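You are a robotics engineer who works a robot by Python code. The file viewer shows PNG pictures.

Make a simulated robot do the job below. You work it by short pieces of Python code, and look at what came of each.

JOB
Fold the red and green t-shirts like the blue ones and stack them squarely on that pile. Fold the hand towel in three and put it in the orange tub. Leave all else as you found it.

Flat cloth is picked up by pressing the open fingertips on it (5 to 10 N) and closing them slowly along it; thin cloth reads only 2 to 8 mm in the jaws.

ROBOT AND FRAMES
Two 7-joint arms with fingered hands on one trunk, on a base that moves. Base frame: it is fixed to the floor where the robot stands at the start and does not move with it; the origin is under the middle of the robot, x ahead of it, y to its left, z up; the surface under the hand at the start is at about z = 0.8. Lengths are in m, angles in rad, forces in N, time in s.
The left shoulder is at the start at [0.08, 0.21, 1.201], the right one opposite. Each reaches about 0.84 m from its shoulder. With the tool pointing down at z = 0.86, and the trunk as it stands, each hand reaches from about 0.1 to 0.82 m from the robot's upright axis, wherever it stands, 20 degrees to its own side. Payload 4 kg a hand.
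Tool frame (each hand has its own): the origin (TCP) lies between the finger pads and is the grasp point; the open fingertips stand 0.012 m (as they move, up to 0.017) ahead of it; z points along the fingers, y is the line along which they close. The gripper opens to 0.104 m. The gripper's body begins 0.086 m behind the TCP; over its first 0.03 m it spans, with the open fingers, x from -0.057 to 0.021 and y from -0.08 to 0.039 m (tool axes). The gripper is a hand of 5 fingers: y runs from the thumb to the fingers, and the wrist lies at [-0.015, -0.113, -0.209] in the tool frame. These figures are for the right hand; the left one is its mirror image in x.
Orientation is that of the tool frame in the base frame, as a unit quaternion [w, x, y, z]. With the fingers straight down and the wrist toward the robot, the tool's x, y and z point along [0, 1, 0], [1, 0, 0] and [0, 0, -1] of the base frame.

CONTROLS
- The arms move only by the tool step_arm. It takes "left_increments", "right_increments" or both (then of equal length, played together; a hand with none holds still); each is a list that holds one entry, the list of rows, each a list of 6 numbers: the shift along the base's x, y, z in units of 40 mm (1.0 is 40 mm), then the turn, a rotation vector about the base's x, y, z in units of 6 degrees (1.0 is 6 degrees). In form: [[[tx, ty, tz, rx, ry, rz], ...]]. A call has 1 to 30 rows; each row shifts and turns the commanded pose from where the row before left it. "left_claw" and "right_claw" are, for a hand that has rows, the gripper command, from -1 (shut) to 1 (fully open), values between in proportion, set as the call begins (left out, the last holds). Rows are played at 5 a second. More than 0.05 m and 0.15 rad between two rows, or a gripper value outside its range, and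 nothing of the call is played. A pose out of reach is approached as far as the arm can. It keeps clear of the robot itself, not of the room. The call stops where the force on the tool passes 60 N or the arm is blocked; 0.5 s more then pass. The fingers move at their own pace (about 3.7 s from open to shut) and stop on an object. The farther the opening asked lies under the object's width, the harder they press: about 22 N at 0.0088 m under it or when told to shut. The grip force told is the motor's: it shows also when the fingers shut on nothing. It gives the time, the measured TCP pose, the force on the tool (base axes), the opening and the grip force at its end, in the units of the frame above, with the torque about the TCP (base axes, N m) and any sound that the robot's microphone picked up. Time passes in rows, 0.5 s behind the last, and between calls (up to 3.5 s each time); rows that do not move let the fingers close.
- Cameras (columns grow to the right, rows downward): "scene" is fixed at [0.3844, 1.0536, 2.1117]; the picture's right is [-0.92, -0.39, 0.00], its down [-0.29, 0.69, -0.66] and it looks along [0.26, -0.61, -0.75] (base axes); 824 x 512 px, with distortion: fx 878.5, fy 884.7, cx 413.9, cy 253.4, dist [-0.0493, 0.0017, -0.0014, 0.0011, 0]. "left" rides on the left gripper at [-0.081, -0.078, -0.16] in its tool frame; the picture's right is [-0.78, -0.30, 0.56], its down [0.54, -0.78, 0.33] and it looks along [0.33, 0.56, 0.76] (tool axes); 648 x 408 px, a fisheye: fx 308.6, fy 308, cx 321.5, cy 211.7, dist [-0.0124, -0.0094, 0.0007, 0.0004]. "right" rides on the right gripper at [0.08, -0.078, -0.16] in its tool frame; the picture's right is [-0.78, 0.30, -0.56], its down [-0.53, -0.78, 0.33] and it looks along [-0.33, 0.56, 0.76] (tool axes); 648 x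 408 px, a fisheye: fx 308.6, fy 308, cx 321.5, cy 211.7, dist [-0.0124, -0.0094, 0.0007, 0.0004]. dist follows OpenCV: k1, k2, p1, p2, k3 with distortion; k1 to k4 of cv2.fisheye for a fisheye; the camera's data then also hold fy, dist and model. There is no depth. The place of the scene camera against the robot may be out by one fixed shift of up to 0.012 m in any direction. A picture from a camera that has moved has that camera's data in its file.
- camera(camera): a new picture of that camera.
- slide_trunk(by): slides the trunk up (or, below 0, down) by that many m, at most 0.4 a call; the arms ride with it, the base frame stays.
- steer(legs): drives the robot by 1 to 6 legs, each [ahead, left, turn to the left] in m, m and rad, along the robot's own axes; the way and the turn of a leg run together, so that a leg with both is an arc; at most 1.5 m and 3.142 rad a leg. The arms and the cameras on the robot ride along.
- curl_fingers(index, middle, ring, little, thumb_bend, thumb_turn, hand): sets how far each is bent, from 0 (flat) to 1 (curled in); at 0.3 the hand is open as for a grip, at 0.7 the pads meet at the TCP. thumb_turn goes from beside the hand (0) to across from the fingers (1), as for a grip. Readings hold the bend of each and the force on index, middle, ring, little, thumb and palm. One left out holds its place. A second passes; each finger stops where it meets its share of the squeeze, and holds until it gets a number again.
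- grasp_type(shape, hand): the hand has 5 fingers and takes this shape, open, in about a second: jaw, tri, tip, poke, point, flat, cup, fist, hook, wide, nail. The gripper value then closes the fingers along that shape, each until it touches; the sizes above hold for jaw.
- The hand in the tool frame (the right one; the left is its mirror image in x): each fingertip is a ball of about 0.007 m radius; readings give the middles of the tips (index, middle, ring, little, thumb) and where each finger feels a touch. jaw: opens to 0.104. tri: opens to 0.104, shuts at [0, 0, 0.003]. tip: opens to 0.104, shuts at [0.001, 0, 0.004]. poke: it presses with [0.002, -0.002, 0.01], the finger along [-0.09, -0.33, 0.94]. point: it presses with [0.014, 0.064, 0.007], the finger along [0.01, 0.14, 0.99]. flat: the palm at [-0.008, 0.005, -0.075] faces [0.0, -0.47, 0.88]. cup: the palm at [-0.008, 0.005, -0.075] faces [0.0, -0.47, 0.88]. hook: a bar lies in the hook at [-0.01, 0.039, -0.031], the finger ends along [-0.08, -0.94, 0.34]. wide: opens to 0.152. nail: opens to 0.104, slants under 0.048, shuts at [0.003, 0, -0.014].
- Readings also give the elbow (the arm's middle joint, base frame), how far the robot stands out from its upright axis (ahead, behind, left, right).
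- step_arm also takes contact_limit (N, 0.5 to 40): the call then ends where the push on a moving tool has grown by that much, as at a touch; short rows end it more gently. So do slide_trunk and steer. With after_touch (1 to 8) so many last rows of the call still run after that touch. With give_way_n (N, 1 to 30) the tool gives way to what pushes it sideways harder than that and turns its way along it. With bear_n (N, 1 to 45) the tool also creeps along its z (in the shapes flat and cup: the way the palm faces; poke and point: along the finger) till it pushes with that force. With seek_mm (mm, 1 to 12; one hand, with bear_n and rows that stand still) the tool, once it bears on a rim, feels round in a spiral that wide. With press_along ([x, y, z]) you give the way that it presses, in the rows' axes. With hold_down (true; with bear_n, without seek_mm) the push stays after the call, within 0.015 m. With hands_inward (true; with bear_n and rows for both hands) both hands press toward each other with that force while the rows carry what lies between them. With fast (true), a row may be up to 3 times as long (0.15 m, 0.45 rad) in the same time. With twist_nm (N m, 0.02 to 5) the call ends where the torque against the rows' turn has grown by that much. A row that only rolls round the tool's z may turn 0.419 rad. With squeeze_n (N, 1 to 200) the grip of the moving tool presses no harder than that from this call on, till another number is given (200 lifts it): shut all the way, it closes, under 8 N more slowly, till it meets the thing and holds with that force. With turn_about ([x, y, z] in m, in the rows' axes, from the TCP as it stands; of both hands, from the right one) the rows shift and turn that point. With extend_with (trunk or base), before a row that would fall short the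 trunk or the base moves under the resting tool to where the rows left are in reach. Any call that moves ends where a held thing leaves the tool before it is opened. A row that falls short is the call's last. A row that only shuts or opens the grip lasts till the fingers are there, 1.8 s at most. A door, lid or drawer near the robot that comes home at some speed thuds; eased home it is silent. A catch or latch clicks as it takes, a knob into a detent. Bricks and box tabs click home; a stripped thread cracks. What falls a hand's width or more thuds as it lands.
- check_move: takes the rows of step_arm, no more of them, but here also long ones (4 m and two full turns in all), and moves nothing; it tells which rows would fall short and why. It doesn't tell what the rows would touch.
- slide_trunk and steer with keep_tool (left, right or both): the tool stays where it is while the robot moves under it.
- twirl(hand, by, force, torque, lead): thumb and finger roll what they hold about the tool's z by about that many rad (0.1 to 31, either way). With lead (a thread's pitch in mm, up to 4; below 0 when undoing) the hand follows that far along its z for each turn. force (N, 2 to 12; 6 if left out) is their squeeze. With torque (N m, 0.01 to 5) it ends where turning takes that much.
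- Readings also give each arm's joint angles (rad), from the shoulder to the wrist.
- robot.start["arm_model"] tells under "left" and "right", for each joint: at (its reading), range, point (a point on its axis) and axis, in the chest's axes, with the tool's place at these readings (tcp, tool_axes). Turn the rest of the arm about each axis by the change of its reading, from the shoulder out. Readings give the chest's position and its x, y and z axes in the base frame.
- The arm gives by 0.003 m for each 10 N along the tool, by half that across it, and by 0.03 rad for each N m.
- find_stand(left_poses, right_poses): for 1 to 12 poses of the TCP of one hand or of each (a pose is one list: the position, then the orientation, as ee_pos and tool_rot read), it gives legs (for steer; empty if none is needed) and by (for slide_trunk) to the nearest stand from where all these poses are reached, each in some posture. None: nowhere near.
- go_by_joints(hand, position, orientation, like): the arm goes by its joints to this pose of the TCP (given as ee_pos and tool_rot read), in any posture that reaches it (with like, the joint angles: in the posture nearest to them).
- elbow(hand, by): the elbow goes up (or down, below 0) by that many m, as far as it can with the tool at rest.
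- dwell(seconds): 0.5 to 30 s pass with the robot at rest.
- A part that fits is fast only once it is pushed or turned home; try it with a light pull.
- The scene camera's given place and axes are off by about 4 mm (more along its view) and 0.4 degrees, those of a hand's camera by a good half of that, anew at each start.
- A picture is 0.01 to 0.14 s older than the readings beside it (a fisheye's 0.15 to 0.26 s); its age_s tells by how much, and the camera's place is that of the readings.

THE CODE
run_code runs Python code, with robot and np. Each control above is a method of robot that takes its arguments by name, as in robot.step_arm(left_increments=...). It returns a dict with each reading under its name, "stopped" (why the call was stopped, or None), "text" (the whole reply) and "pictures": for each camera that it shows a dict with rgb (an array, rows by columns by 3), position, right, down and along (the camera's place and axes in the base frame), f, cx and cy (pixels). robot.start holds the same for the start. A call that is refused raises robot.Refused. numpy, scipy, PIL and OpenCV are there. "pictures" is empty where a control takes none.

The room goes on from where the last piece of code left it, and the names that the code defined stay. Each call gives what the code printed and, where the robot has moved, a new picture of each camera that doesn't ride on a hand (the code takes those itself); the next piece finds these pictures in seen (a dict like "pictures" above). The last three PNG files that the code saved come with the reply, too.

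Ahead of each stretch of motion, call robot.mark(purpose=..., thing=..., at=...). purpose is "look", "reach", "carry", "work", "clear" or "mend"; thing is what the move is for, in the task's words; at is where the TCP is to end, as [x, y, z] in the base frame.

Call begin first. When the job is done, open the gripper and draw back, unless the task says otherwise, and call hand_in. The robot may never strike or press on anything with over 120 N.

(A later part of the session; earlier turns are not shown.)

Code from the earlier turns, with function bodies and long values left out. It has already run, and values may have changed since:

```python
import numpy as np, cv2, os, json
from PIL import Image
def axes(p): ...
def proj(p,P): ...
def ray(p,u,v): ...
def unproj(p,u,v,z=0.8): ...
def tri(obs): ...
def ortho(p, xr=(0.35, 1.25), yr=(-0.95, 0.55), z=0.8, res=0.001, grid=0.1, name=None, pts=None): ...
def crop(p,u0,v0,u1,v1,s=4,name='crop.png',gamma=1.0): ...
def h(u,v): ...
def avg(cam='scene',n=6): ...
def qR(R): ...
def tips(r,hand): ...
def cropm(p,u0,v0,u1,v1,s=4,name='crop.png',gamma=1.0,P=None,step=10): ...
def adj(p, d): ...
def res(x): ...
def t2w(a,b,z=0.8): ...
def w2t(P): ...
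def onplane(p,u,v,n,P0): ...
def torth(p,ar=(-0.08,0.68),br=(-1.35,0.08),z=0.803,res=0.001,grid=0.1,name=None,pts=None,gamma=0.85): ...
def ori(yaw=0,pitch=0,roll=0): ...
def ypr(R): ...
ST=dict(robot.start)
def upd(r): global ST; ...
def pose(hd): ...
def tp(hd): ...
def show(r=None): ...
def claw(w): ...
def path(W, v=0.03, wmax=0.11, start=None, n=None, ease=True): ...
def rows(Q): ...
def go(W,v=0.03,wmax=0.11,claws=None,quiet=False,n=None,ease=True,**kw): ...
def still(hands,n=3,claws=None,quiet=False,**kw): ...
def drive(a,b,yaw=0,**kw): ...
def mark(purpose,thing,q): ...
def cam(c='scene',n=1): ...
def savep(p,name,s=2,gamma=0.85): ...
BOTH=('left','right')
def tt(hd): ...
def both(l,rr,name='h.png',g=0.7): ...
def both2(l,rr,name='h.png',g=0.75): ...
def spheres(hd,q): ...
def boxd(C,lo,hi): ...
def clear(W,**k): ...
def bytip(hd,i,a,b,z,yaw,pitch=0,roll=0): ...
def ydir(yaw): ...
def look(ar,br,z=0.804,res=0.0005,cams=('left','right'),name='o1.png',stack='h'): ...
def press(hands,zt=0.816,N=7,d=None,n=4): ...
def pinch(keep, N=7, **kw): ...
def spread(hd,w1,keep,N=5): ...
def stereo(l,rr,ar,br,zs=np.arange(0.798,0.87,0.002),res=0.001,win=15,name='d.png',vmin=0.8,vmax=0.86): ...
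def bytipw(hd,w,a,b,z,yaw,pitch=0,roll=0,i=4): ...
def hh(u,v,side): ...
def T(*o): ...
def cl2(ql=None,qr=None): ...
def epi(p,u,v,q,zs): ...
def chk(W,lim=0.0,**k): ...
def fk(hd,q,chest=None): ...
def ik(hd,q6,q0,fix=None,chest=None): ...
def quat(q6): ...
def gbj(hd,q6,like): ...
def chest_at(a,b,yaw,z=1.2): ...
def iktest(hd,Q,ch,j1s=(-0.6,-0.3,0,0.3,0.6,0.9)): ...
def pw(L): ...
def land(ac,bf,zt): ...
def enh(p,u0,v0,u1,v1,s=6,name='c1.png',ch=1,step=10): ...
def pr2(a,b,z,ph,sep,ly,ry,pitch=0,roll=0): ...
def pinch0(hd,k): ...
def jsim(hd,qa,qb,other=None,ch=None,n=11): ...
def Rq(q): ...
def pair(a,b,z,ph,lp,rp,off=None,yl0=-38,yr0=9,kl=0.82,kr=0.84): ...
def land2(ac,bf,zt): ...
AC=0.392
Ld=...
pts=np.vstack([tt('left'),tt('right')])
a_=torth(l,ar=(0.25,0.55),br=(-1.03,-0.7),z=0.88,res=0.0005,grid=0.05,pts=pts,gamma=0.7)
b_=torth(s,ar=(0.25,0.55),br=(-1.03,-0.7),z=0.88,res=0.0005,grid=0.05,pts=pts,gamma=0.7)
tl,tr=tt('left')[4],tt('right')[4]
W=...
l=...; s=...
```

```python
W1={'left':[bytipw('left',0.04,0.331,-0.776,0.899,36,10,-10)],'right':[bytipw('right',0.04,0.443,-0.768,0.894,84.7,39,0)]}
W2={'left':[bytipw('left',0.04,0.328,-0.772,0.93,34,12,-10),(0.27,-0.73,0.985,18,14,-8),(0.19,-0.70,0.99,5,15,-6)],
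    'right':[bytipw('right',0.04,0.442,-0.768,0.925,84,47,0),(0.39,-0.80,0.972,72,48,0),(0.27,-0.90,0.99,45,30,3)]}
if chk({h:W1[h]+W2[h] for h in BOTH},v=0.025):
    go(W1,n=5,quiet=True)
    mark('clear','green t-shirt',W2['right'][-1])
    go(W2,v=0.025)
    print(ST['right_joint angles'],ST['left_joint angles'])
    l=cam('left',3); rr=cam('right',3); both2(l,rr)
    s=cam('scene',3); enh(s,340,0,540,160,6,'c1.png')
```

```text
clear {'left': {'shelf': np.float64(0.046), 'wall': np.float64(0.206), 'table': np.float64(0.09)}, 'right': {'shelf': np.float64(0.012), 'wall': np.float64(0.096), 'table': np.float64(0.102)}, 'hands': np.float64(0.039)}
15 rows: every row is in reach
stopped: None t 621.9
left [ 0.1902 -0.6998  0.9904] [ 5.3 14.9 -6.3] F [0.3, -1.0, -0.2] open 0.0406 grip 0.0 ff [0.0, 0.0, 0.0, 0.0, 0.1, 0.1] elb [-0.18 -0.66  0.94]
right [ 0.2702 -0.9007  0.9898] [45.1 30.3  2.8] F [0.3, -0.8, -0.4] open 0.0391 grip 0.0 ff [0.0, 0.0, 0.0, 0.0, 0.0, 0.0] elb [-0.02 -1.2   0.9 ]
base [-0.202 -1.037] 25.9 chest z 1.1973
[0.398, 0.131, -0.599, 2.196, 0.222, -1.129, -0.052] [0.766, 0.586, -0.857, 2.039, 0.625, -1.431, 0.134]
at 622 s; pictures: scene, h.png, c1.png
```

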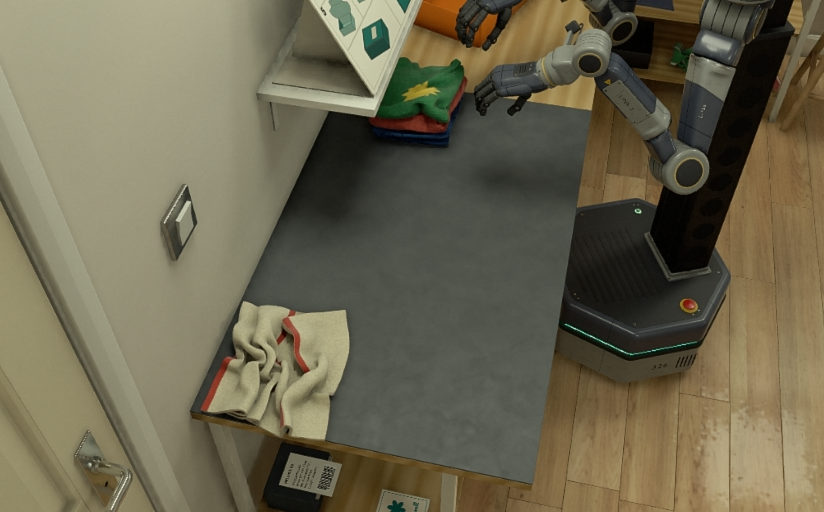

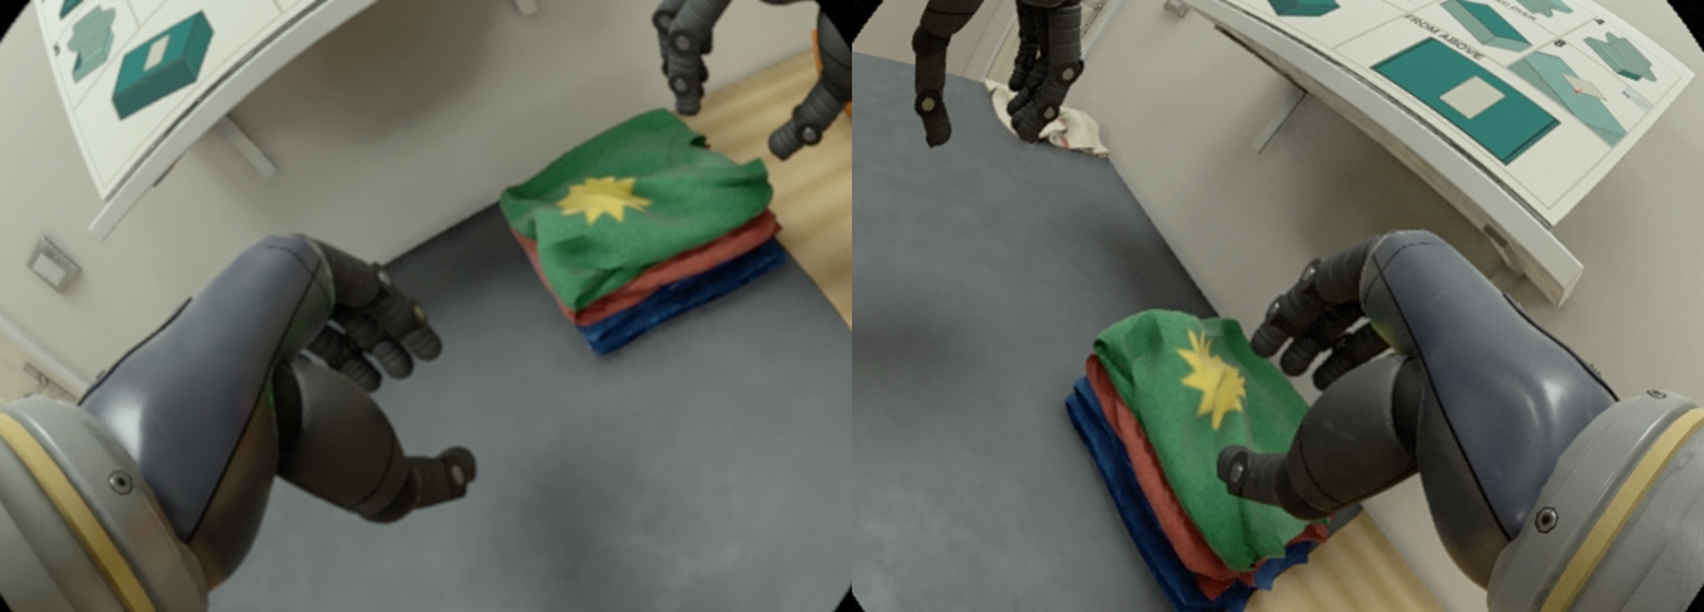

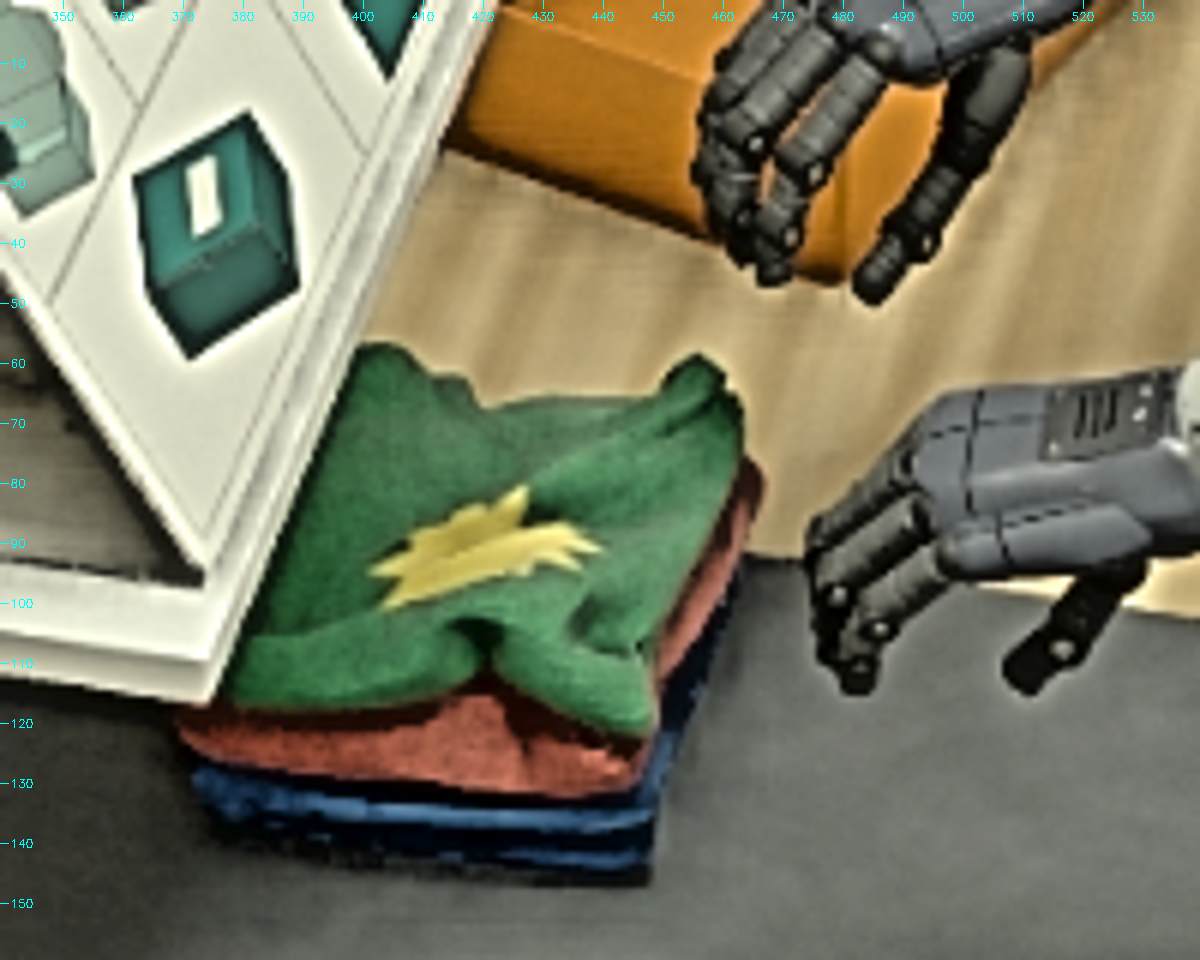

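```python
l=cam('left',5); rr=cam('right',5); s=cam('scene',5)
enh(l,355,55,580,250,6,'c1.png'); enh(rr,170,190,390,408,5,'c2.png'); enh(s,360,45,480,155,10,'c3.png')
```

```text
at 622 s; pictures: c1.png, c2.png, c3.png
```

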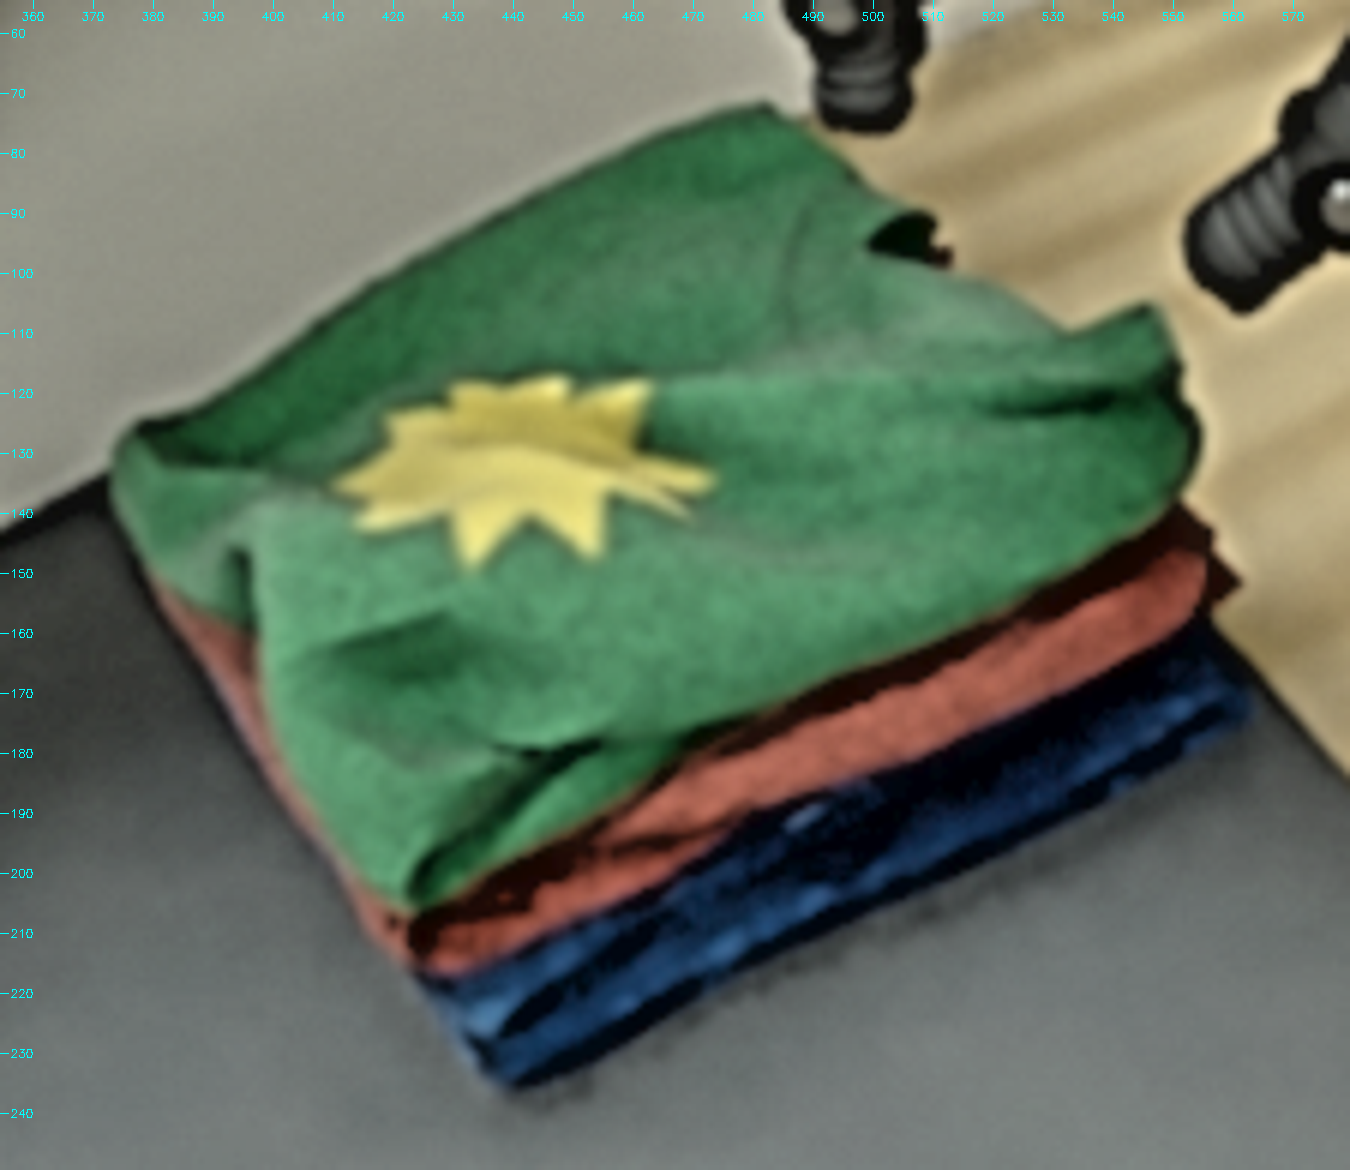

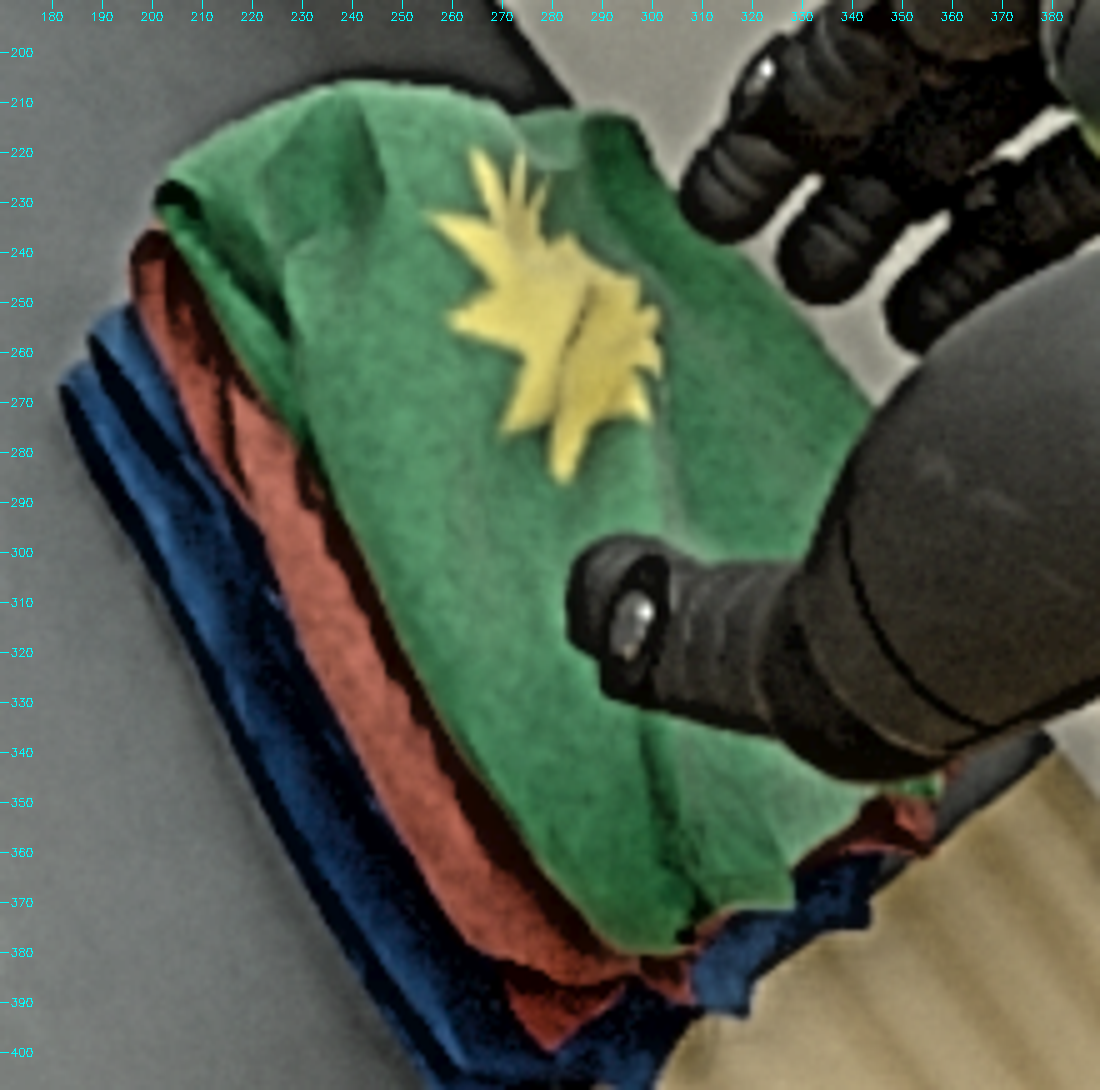

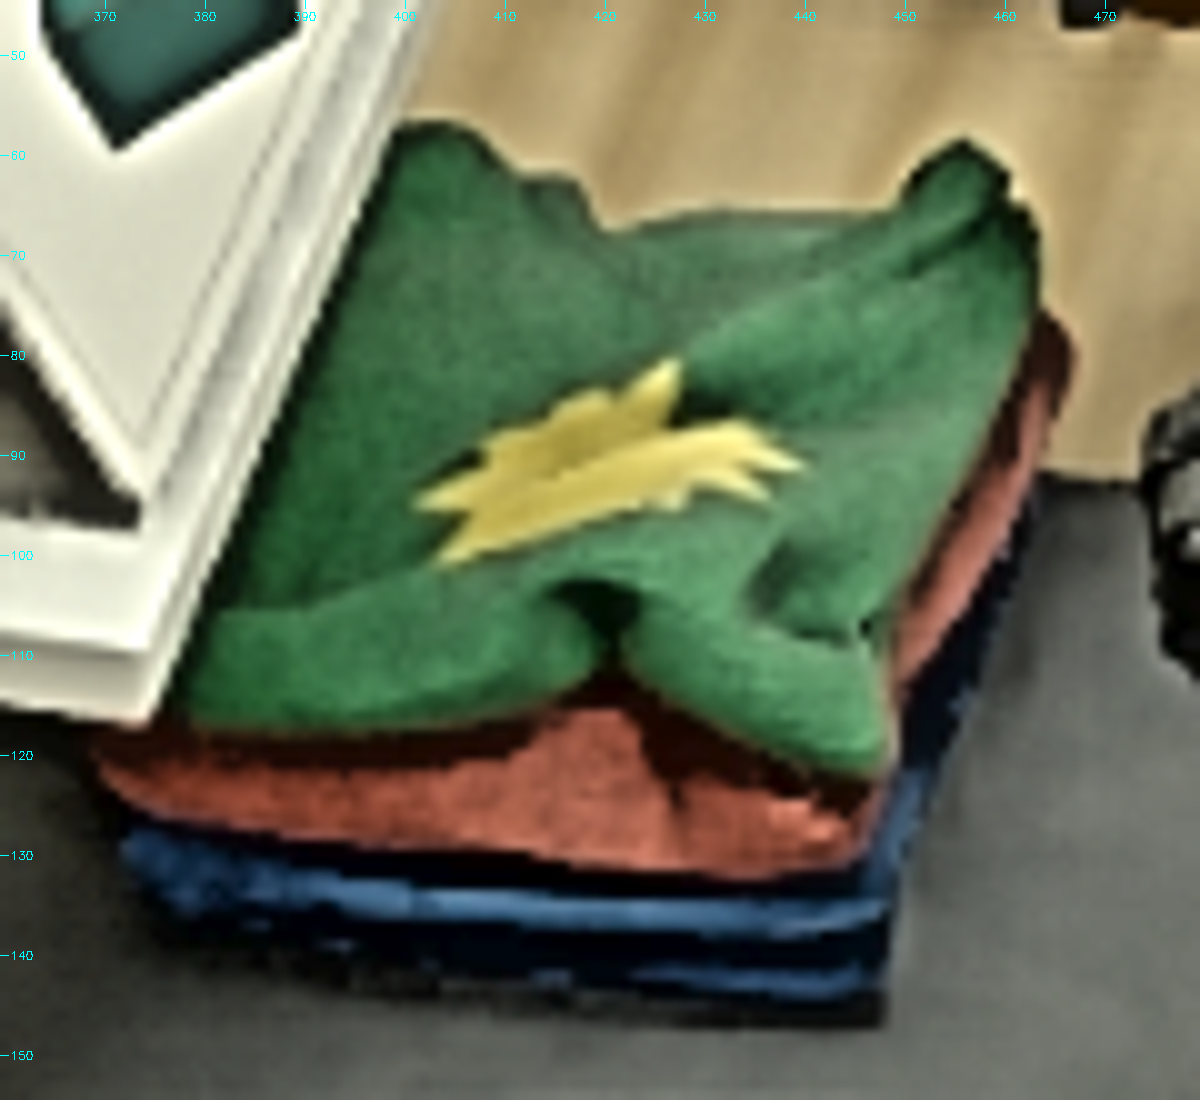

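```python
print('green near fold corner',T((l,423,204),(rr,202,227),(s,447,121)))
print('green far fold corner',T((l,376,126),(rr,292,213)))
print('hump',T((l,395,143),(s,419,102)))
print('green near neck',T((l,547,106),(s,456,59)),T((l,547,106),(rr,328,371)))
print('green far shoulder',T((l,483,72),(s,403,57)))
print('sun tip',T((l,474,135),(rr,282,286)),T((l,433,149),(rr,255,232)),T((l,463,118),(s,427,81)))
print('red near fold corner',T((l,426,216),(rr,197,238)))
print('blue top corner',T((l,435,226),(rr,188,255)),'blue bottom corner',T((l,439,235),(rr,182,267)))
print('blue bottom near-right',w2t(unproj(l,562,176,0.803)).round(3))
a_=torth(l,ar=(0.25,0.55),br=(-1.03,-0.7),z=0.893,res=0.0005,grid=0.05,gamma=0.7)
b_=torth(s,ar=(0.25,0.55),br=(-1.03,-0.7),z=0.893,res=0.0005,grid=0.05,gamma=0.7)
Image.fromarray(np.hstack([a_,b_])).save('o1.png')
```

```text
green near fold corner (array([ 0.3034, -0.7631,  0.8766]), [0.0015, 0.0015, 0.0012])
green far fold corner (array([ 0.4496, -0.7546,  0.8969]), [0.0031, 0.0031])
hump (array([ 0.3689, -0.7666,  0.916 ]), [0.0019, 0.0019])
green near neck (array([ 0.3238, -0.9517,  0.9021]), [0.0, 0.0]) (array([ 0.3298, -0.9569,  0.8942]), [0.0016, 0.0016])
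green far shoulder (array([ 0.4442, -0.9311,  0.9028]), [0.0005, 0.0005])
sun tip (array([ 0.3516, -0.8573,  0.8882]), [0.0005, 0.0005]) (array([ 0.3343, -0.8016,  0.9122]), [0.0007, 0.0007]) (array([ 0.3706, -0.8558,  0.9034]), [0.0004, 0.0004])
red near fold corner (array([ 0.3036, -0.7615,  0.857 ]), [0.0014, 0.0014])
blue top corner (array([ 0.301 , -0.7659,  0.833 ]), [0.0003, 0.0003]) blue bottom corner (array([ 0.3026, -0.7656,  0.8093]), [0.001, 0.001])
blue bottom near-right [ 0.299 -0.954  0.803]
at 622 s; pictures: o1.png
```

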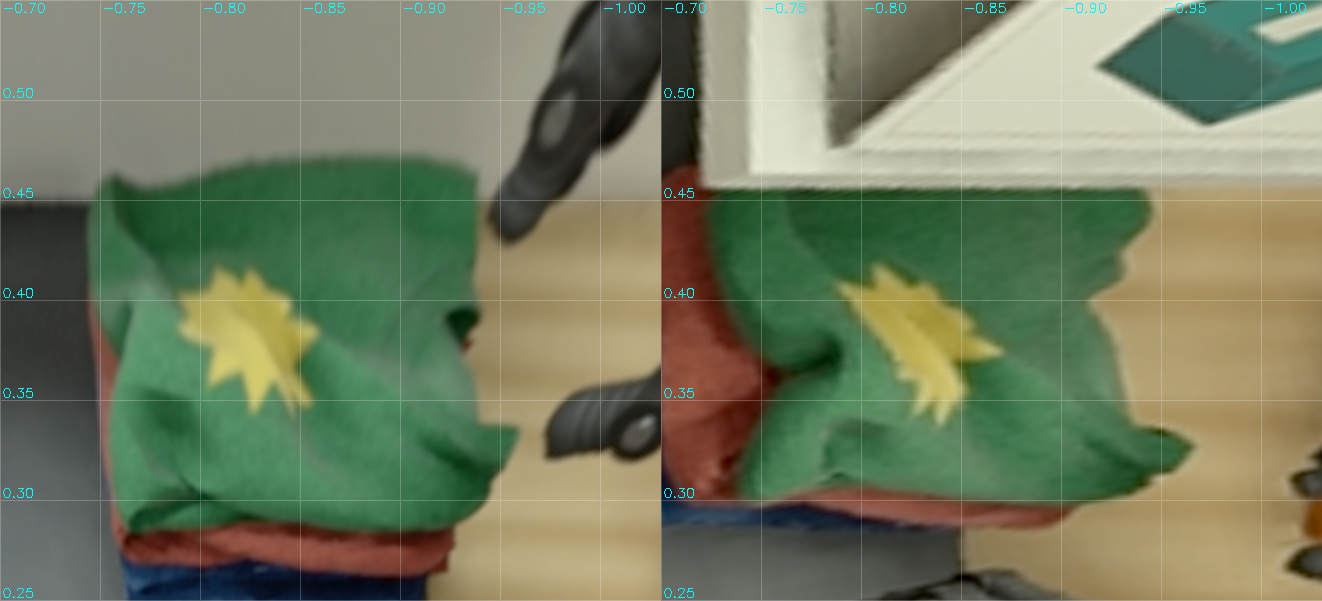

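```python
A0={'left':[(0.27,-0.745,0.975,22,16,-8),bytipw('left',0.04,0.319,-0.784,0.922,34,17,-10),bytipw('left',0.04,0.32,-0.785,0.895,34,17,-10)],
    'right':[(0.375,-0.815,0.972,70,46,1),bytipw('right',0.04,0.432,-0.786,0.925,82,47,0),bytipw('right',0.04,0.434,-0.785,0.902,82,42,0)]}
A1={'left':[bytipw('left',0.04,0.32,-0.785,0.87,34,17,-10)],'right':[bytipw('right',0.04,0.434,-0.785,0.873,82,39,0)]}
A2={'left':[bytipw('left',0.04,0.314,-0.785,0.87,34,17,-10)],'right':[bytipw('right',0.04,0.462,-0.785,0.873,82,39,0)]}
print([np.round(x[0],3) for x in A2.values()])
W={h:A0[h]+A1[h] for h in BOTH}
if chk({h:W[h]+A2[h] for h in BOTH},v=0.025):
    mark('work','green t-shirt',A2['right'][-1])
    go(A0,v=0.028,quiet=True)
    go(A1,n=4)
    print(ST['right_joint angles'],ST['left_joint angles'])
    l=cam('left',3); rr=cam('right',3); both2(l,rr)
    s=cam('scene',3); enh(s,340,0,540,160,6,'c1.png')
```

```text
[array([  0.334,  -0.771,   0.881,  34.   ,  17.   , -10.   ]), array([ 0.465, -0.766,  0.892, 82.   , 39.   ,  0.   ])]
clear {'left': {'shelf': np.float64(0.062), 'wall': np.float64(0.222), 'table': np.float64(0.065)}, 'right': {'shelf': np.float64(0.014), 'wall': np.float64(0.077), 'table': np.float64(0.081)}, 'hands': np.float64(0.036)}
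15 rows: every row is in reach
stopped: None t 626.8
left [ 0.3403 -0.7709  0.8807] [33.7 17.2 -9.9] F [1.3, -1.2, 0.6] open 0.0406 grip 0.1 ff [0.1, 0.0, 0.0, 0.0, 0.0, 0.0] elb [-0.09 -0.7   0.95]
right [ 0.4362 -0.7659  0.8925] [82.  38.8 -0. ] F [-0.6, -0.1, 1.9] open 0.0387 grip 0.1 ff [0.1, 0.0, 0.0, 0.0, 0.1, 0.0] elb [ 0.17 -1.16  0.98]
base [-0.202 -1.037] 25.9 chest z 1.1971
[0.225, 0.834, -0.524, 0.756, 1.67, -0.867, -1.429] [0.152, 0.634, -0.948, 1.466, -0.182, -1.162, 1.07]
at 628 s; pictures: scene, h.png, c1.png
```

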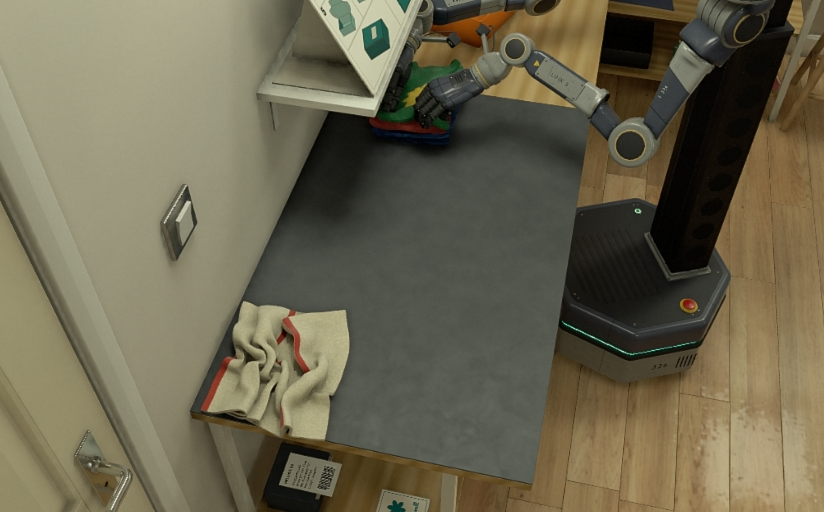

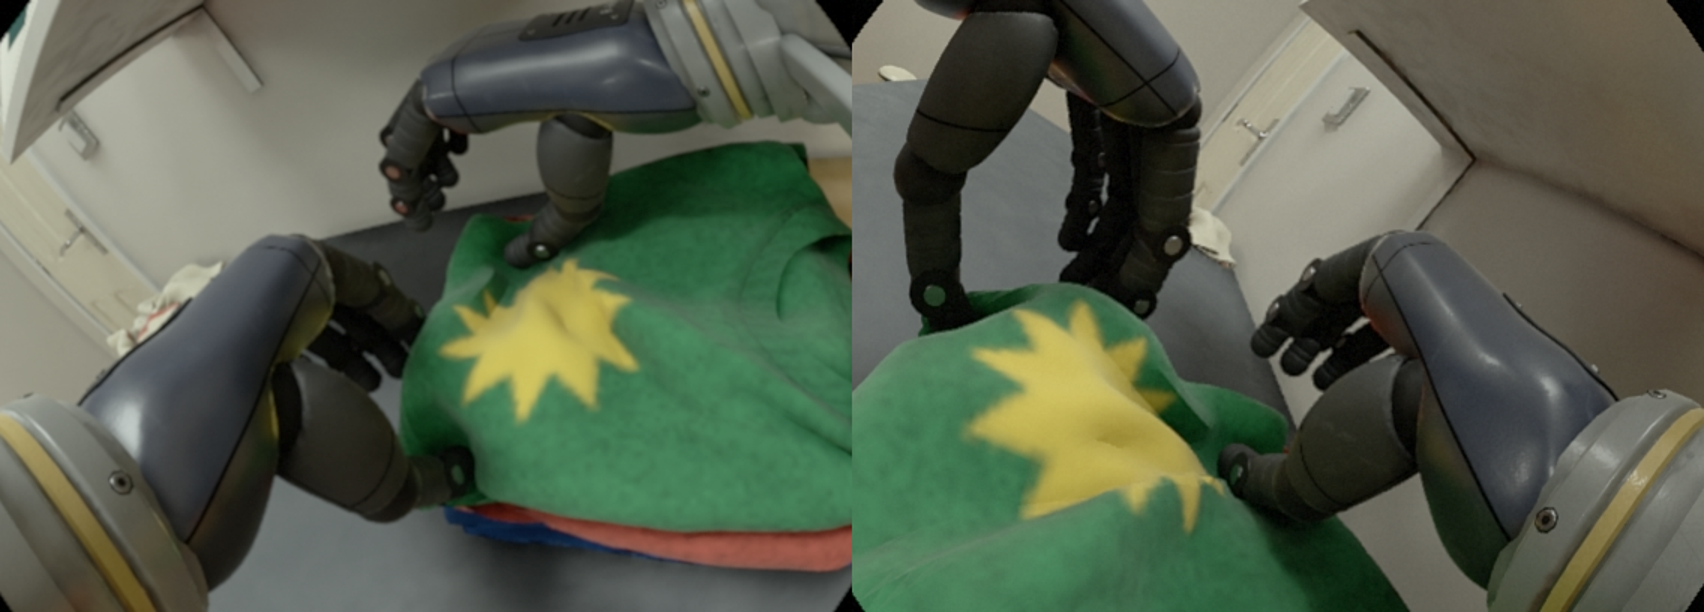

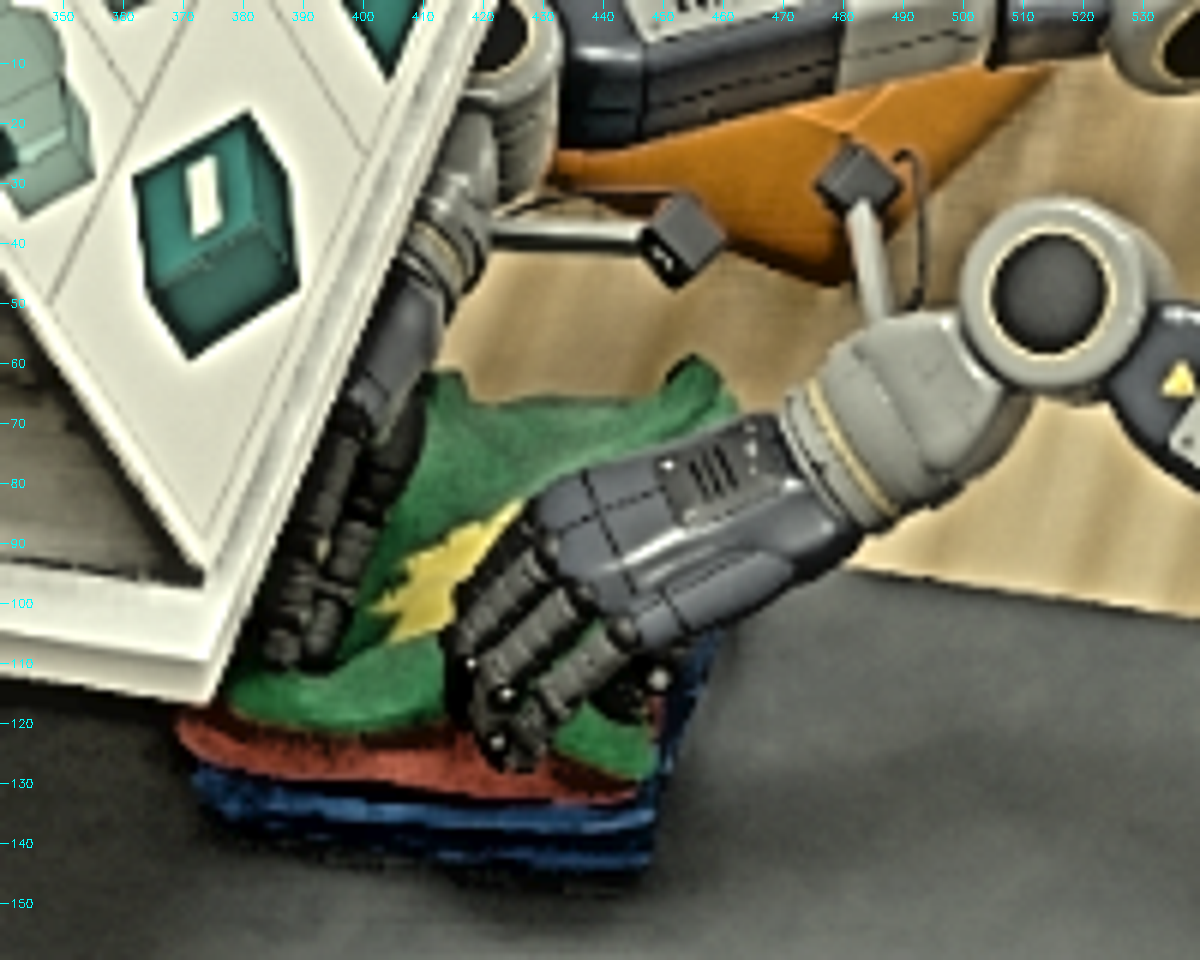

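```python
go(A2,n=7)
l=cam('left',3); rr=cam('right',3); both2(l,rr)
s=cam('scene',3); enh(s,340,0,540,160,6,'c1.png')
```

```text
stopped: None t 630.2
left [ 0.3348 -0.7703  0.8807] [34.2 17.  -9.9] F [0.4, -0.6, 0.6] open 0.0394 grip 0.1 ff [0.1, 0.0, 0.0, 0.0, 0.0, 0.0] elb [-0.09 -0.71  0.95]
right [ 0.4645 -0.7651  0.8924] [82.1 38.9  0. ] F [-0.3, -1.1, 2.5] open 0.0415 grip 0.1 ff [0.0, 0.0, 0.0, 0.1, 0.0, 0.0] elb [ 0.19 -1.14  1.01]
base [-0.202 -1.037] 25.9 chest z 1.197
at 635 s; pictures: scene, h.png, c1.png
```

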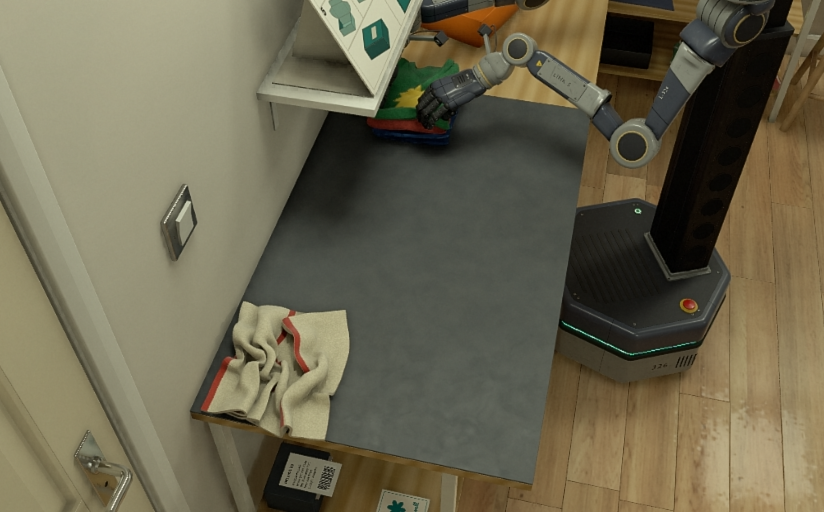

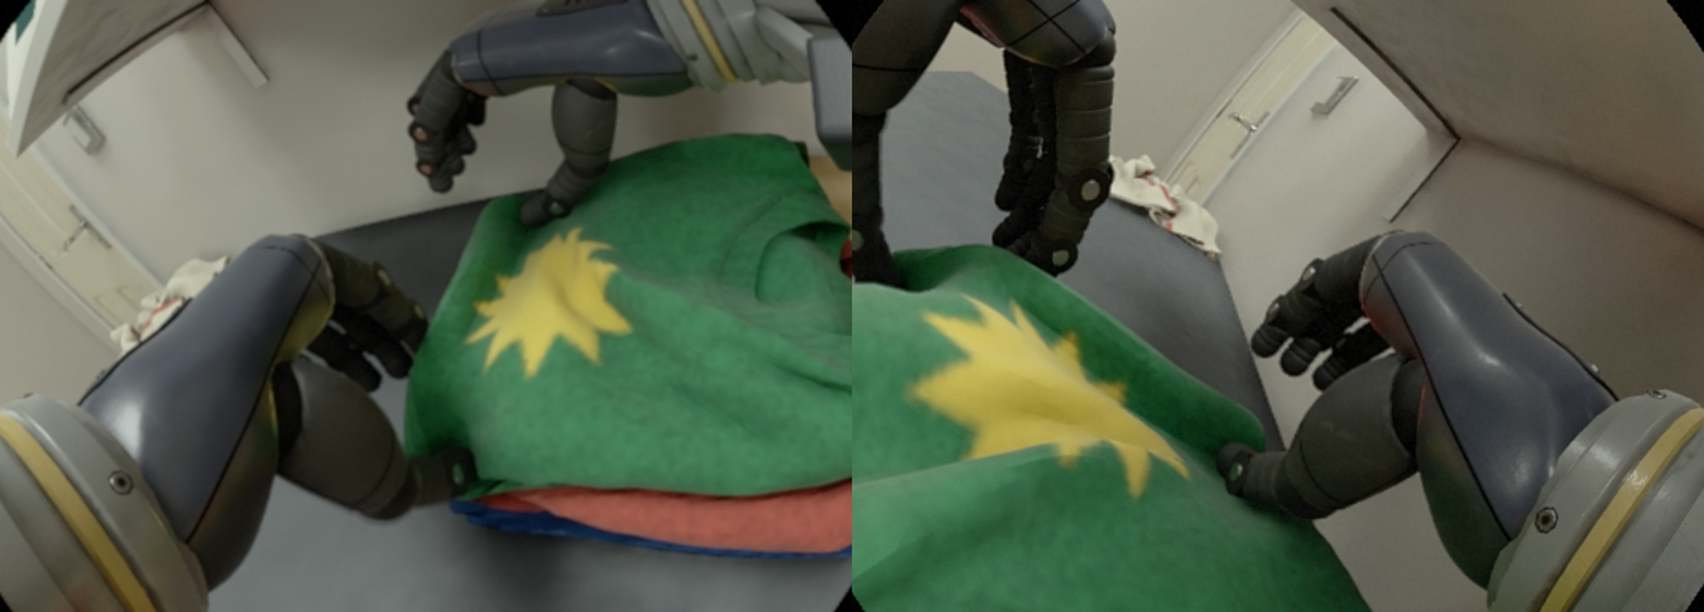

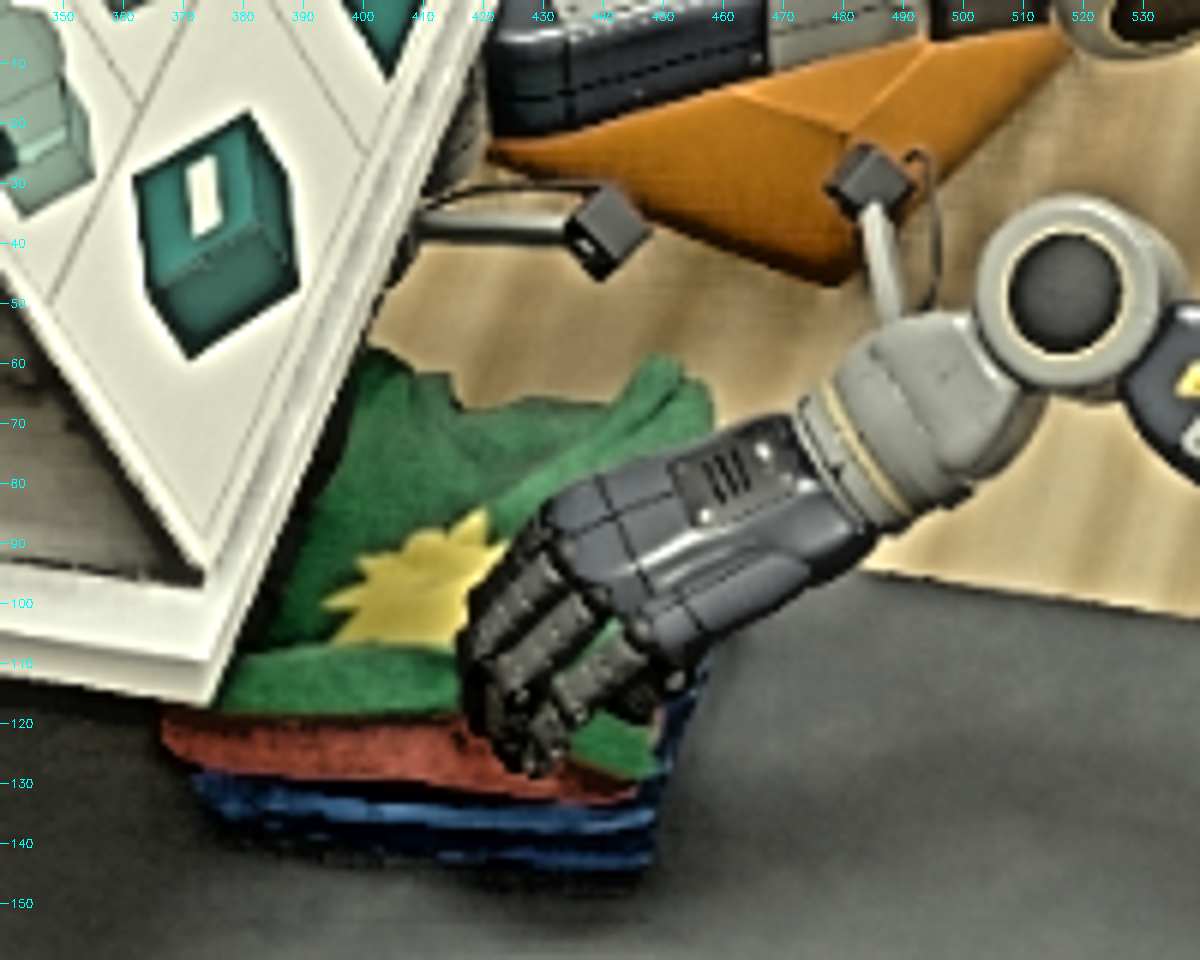

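```python
W2={'left':[bytipw('left',0.04,0.311,-0.785,0.895,34,17,-10),bytipw('left',0.04,0.305,-0.78,0.93,32,17,-10),(0.25,-0.72,0.985,14,15,-8),(0.19,-0.68,0.99,5,15,-6)],
    'right':[bytipw('right',0.04,0.461,-0.785,0.898,82,42,0),bytipw('right',0.04,0.452,-0.786,0.927,81,48,0),(0.385,-0.82,0.975,70,46,0),(0.30,-0.93,1.0,45,26,3)]}
if chk(W2,v=0.025):
    mark('clear','green t-shirt',W2['right'][-1])
    go(W2,v=0.025)
    print(ST['right_joint angles'],ST['left_joint angles'])
    l=cam('left',4); rr=cam('right',4); s=cam('scene',4)
    enh(l,355,40,600,250,5,'c1.png'); enh(rr,120,170,400,408,4,'c2.png'); enh(s,355,45,480,155,9,'c3.png')
```

```text
clear {'left': {'shelf': np.float64(0.068), 'wall': np.float64(0.228), 'table': np.float64(0.065)}, 'right': {'shelf': np.float64(0.007), 'wall': np.float64(0.077), 'table': np.float64(0.081)}, 'hands': np.float64(0.062)}
14 rows: every row is in reach
stopped: None t 642.5
left [ 0.19   -0.6795  0.9897] [ 5.3 15.1 -6. ] F [0.5, -1.2, -0.8] open 0.04 grip 0.1 ff [0.1, 0.0, 0.1, 0.1, 0.0, 0.0] elb [-0.18 -0.66  0.94]
right [ 0.3    -0.9303  1.0004] [45.  26.3  3.3] F [-0.2, 0.6, -0.8] open 0.0394 grip 0.0 ff [0.0, 0.0, 0.0, 0.0, 0.0, 0.0] elb [ 0.03 -1.21  0.9 ]
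base [-0.202 -1.037] 25.9 chest z 1.1965
[0.55, 0.3, -0.613, 2.155, 0.401, -1.288, -0.058] [0.805, 0.602, -0.84, 2.005, 0.672, -1.415, 0.08]
at 643 s; pictures: scene, c1.png, c2.png, c3.png
```

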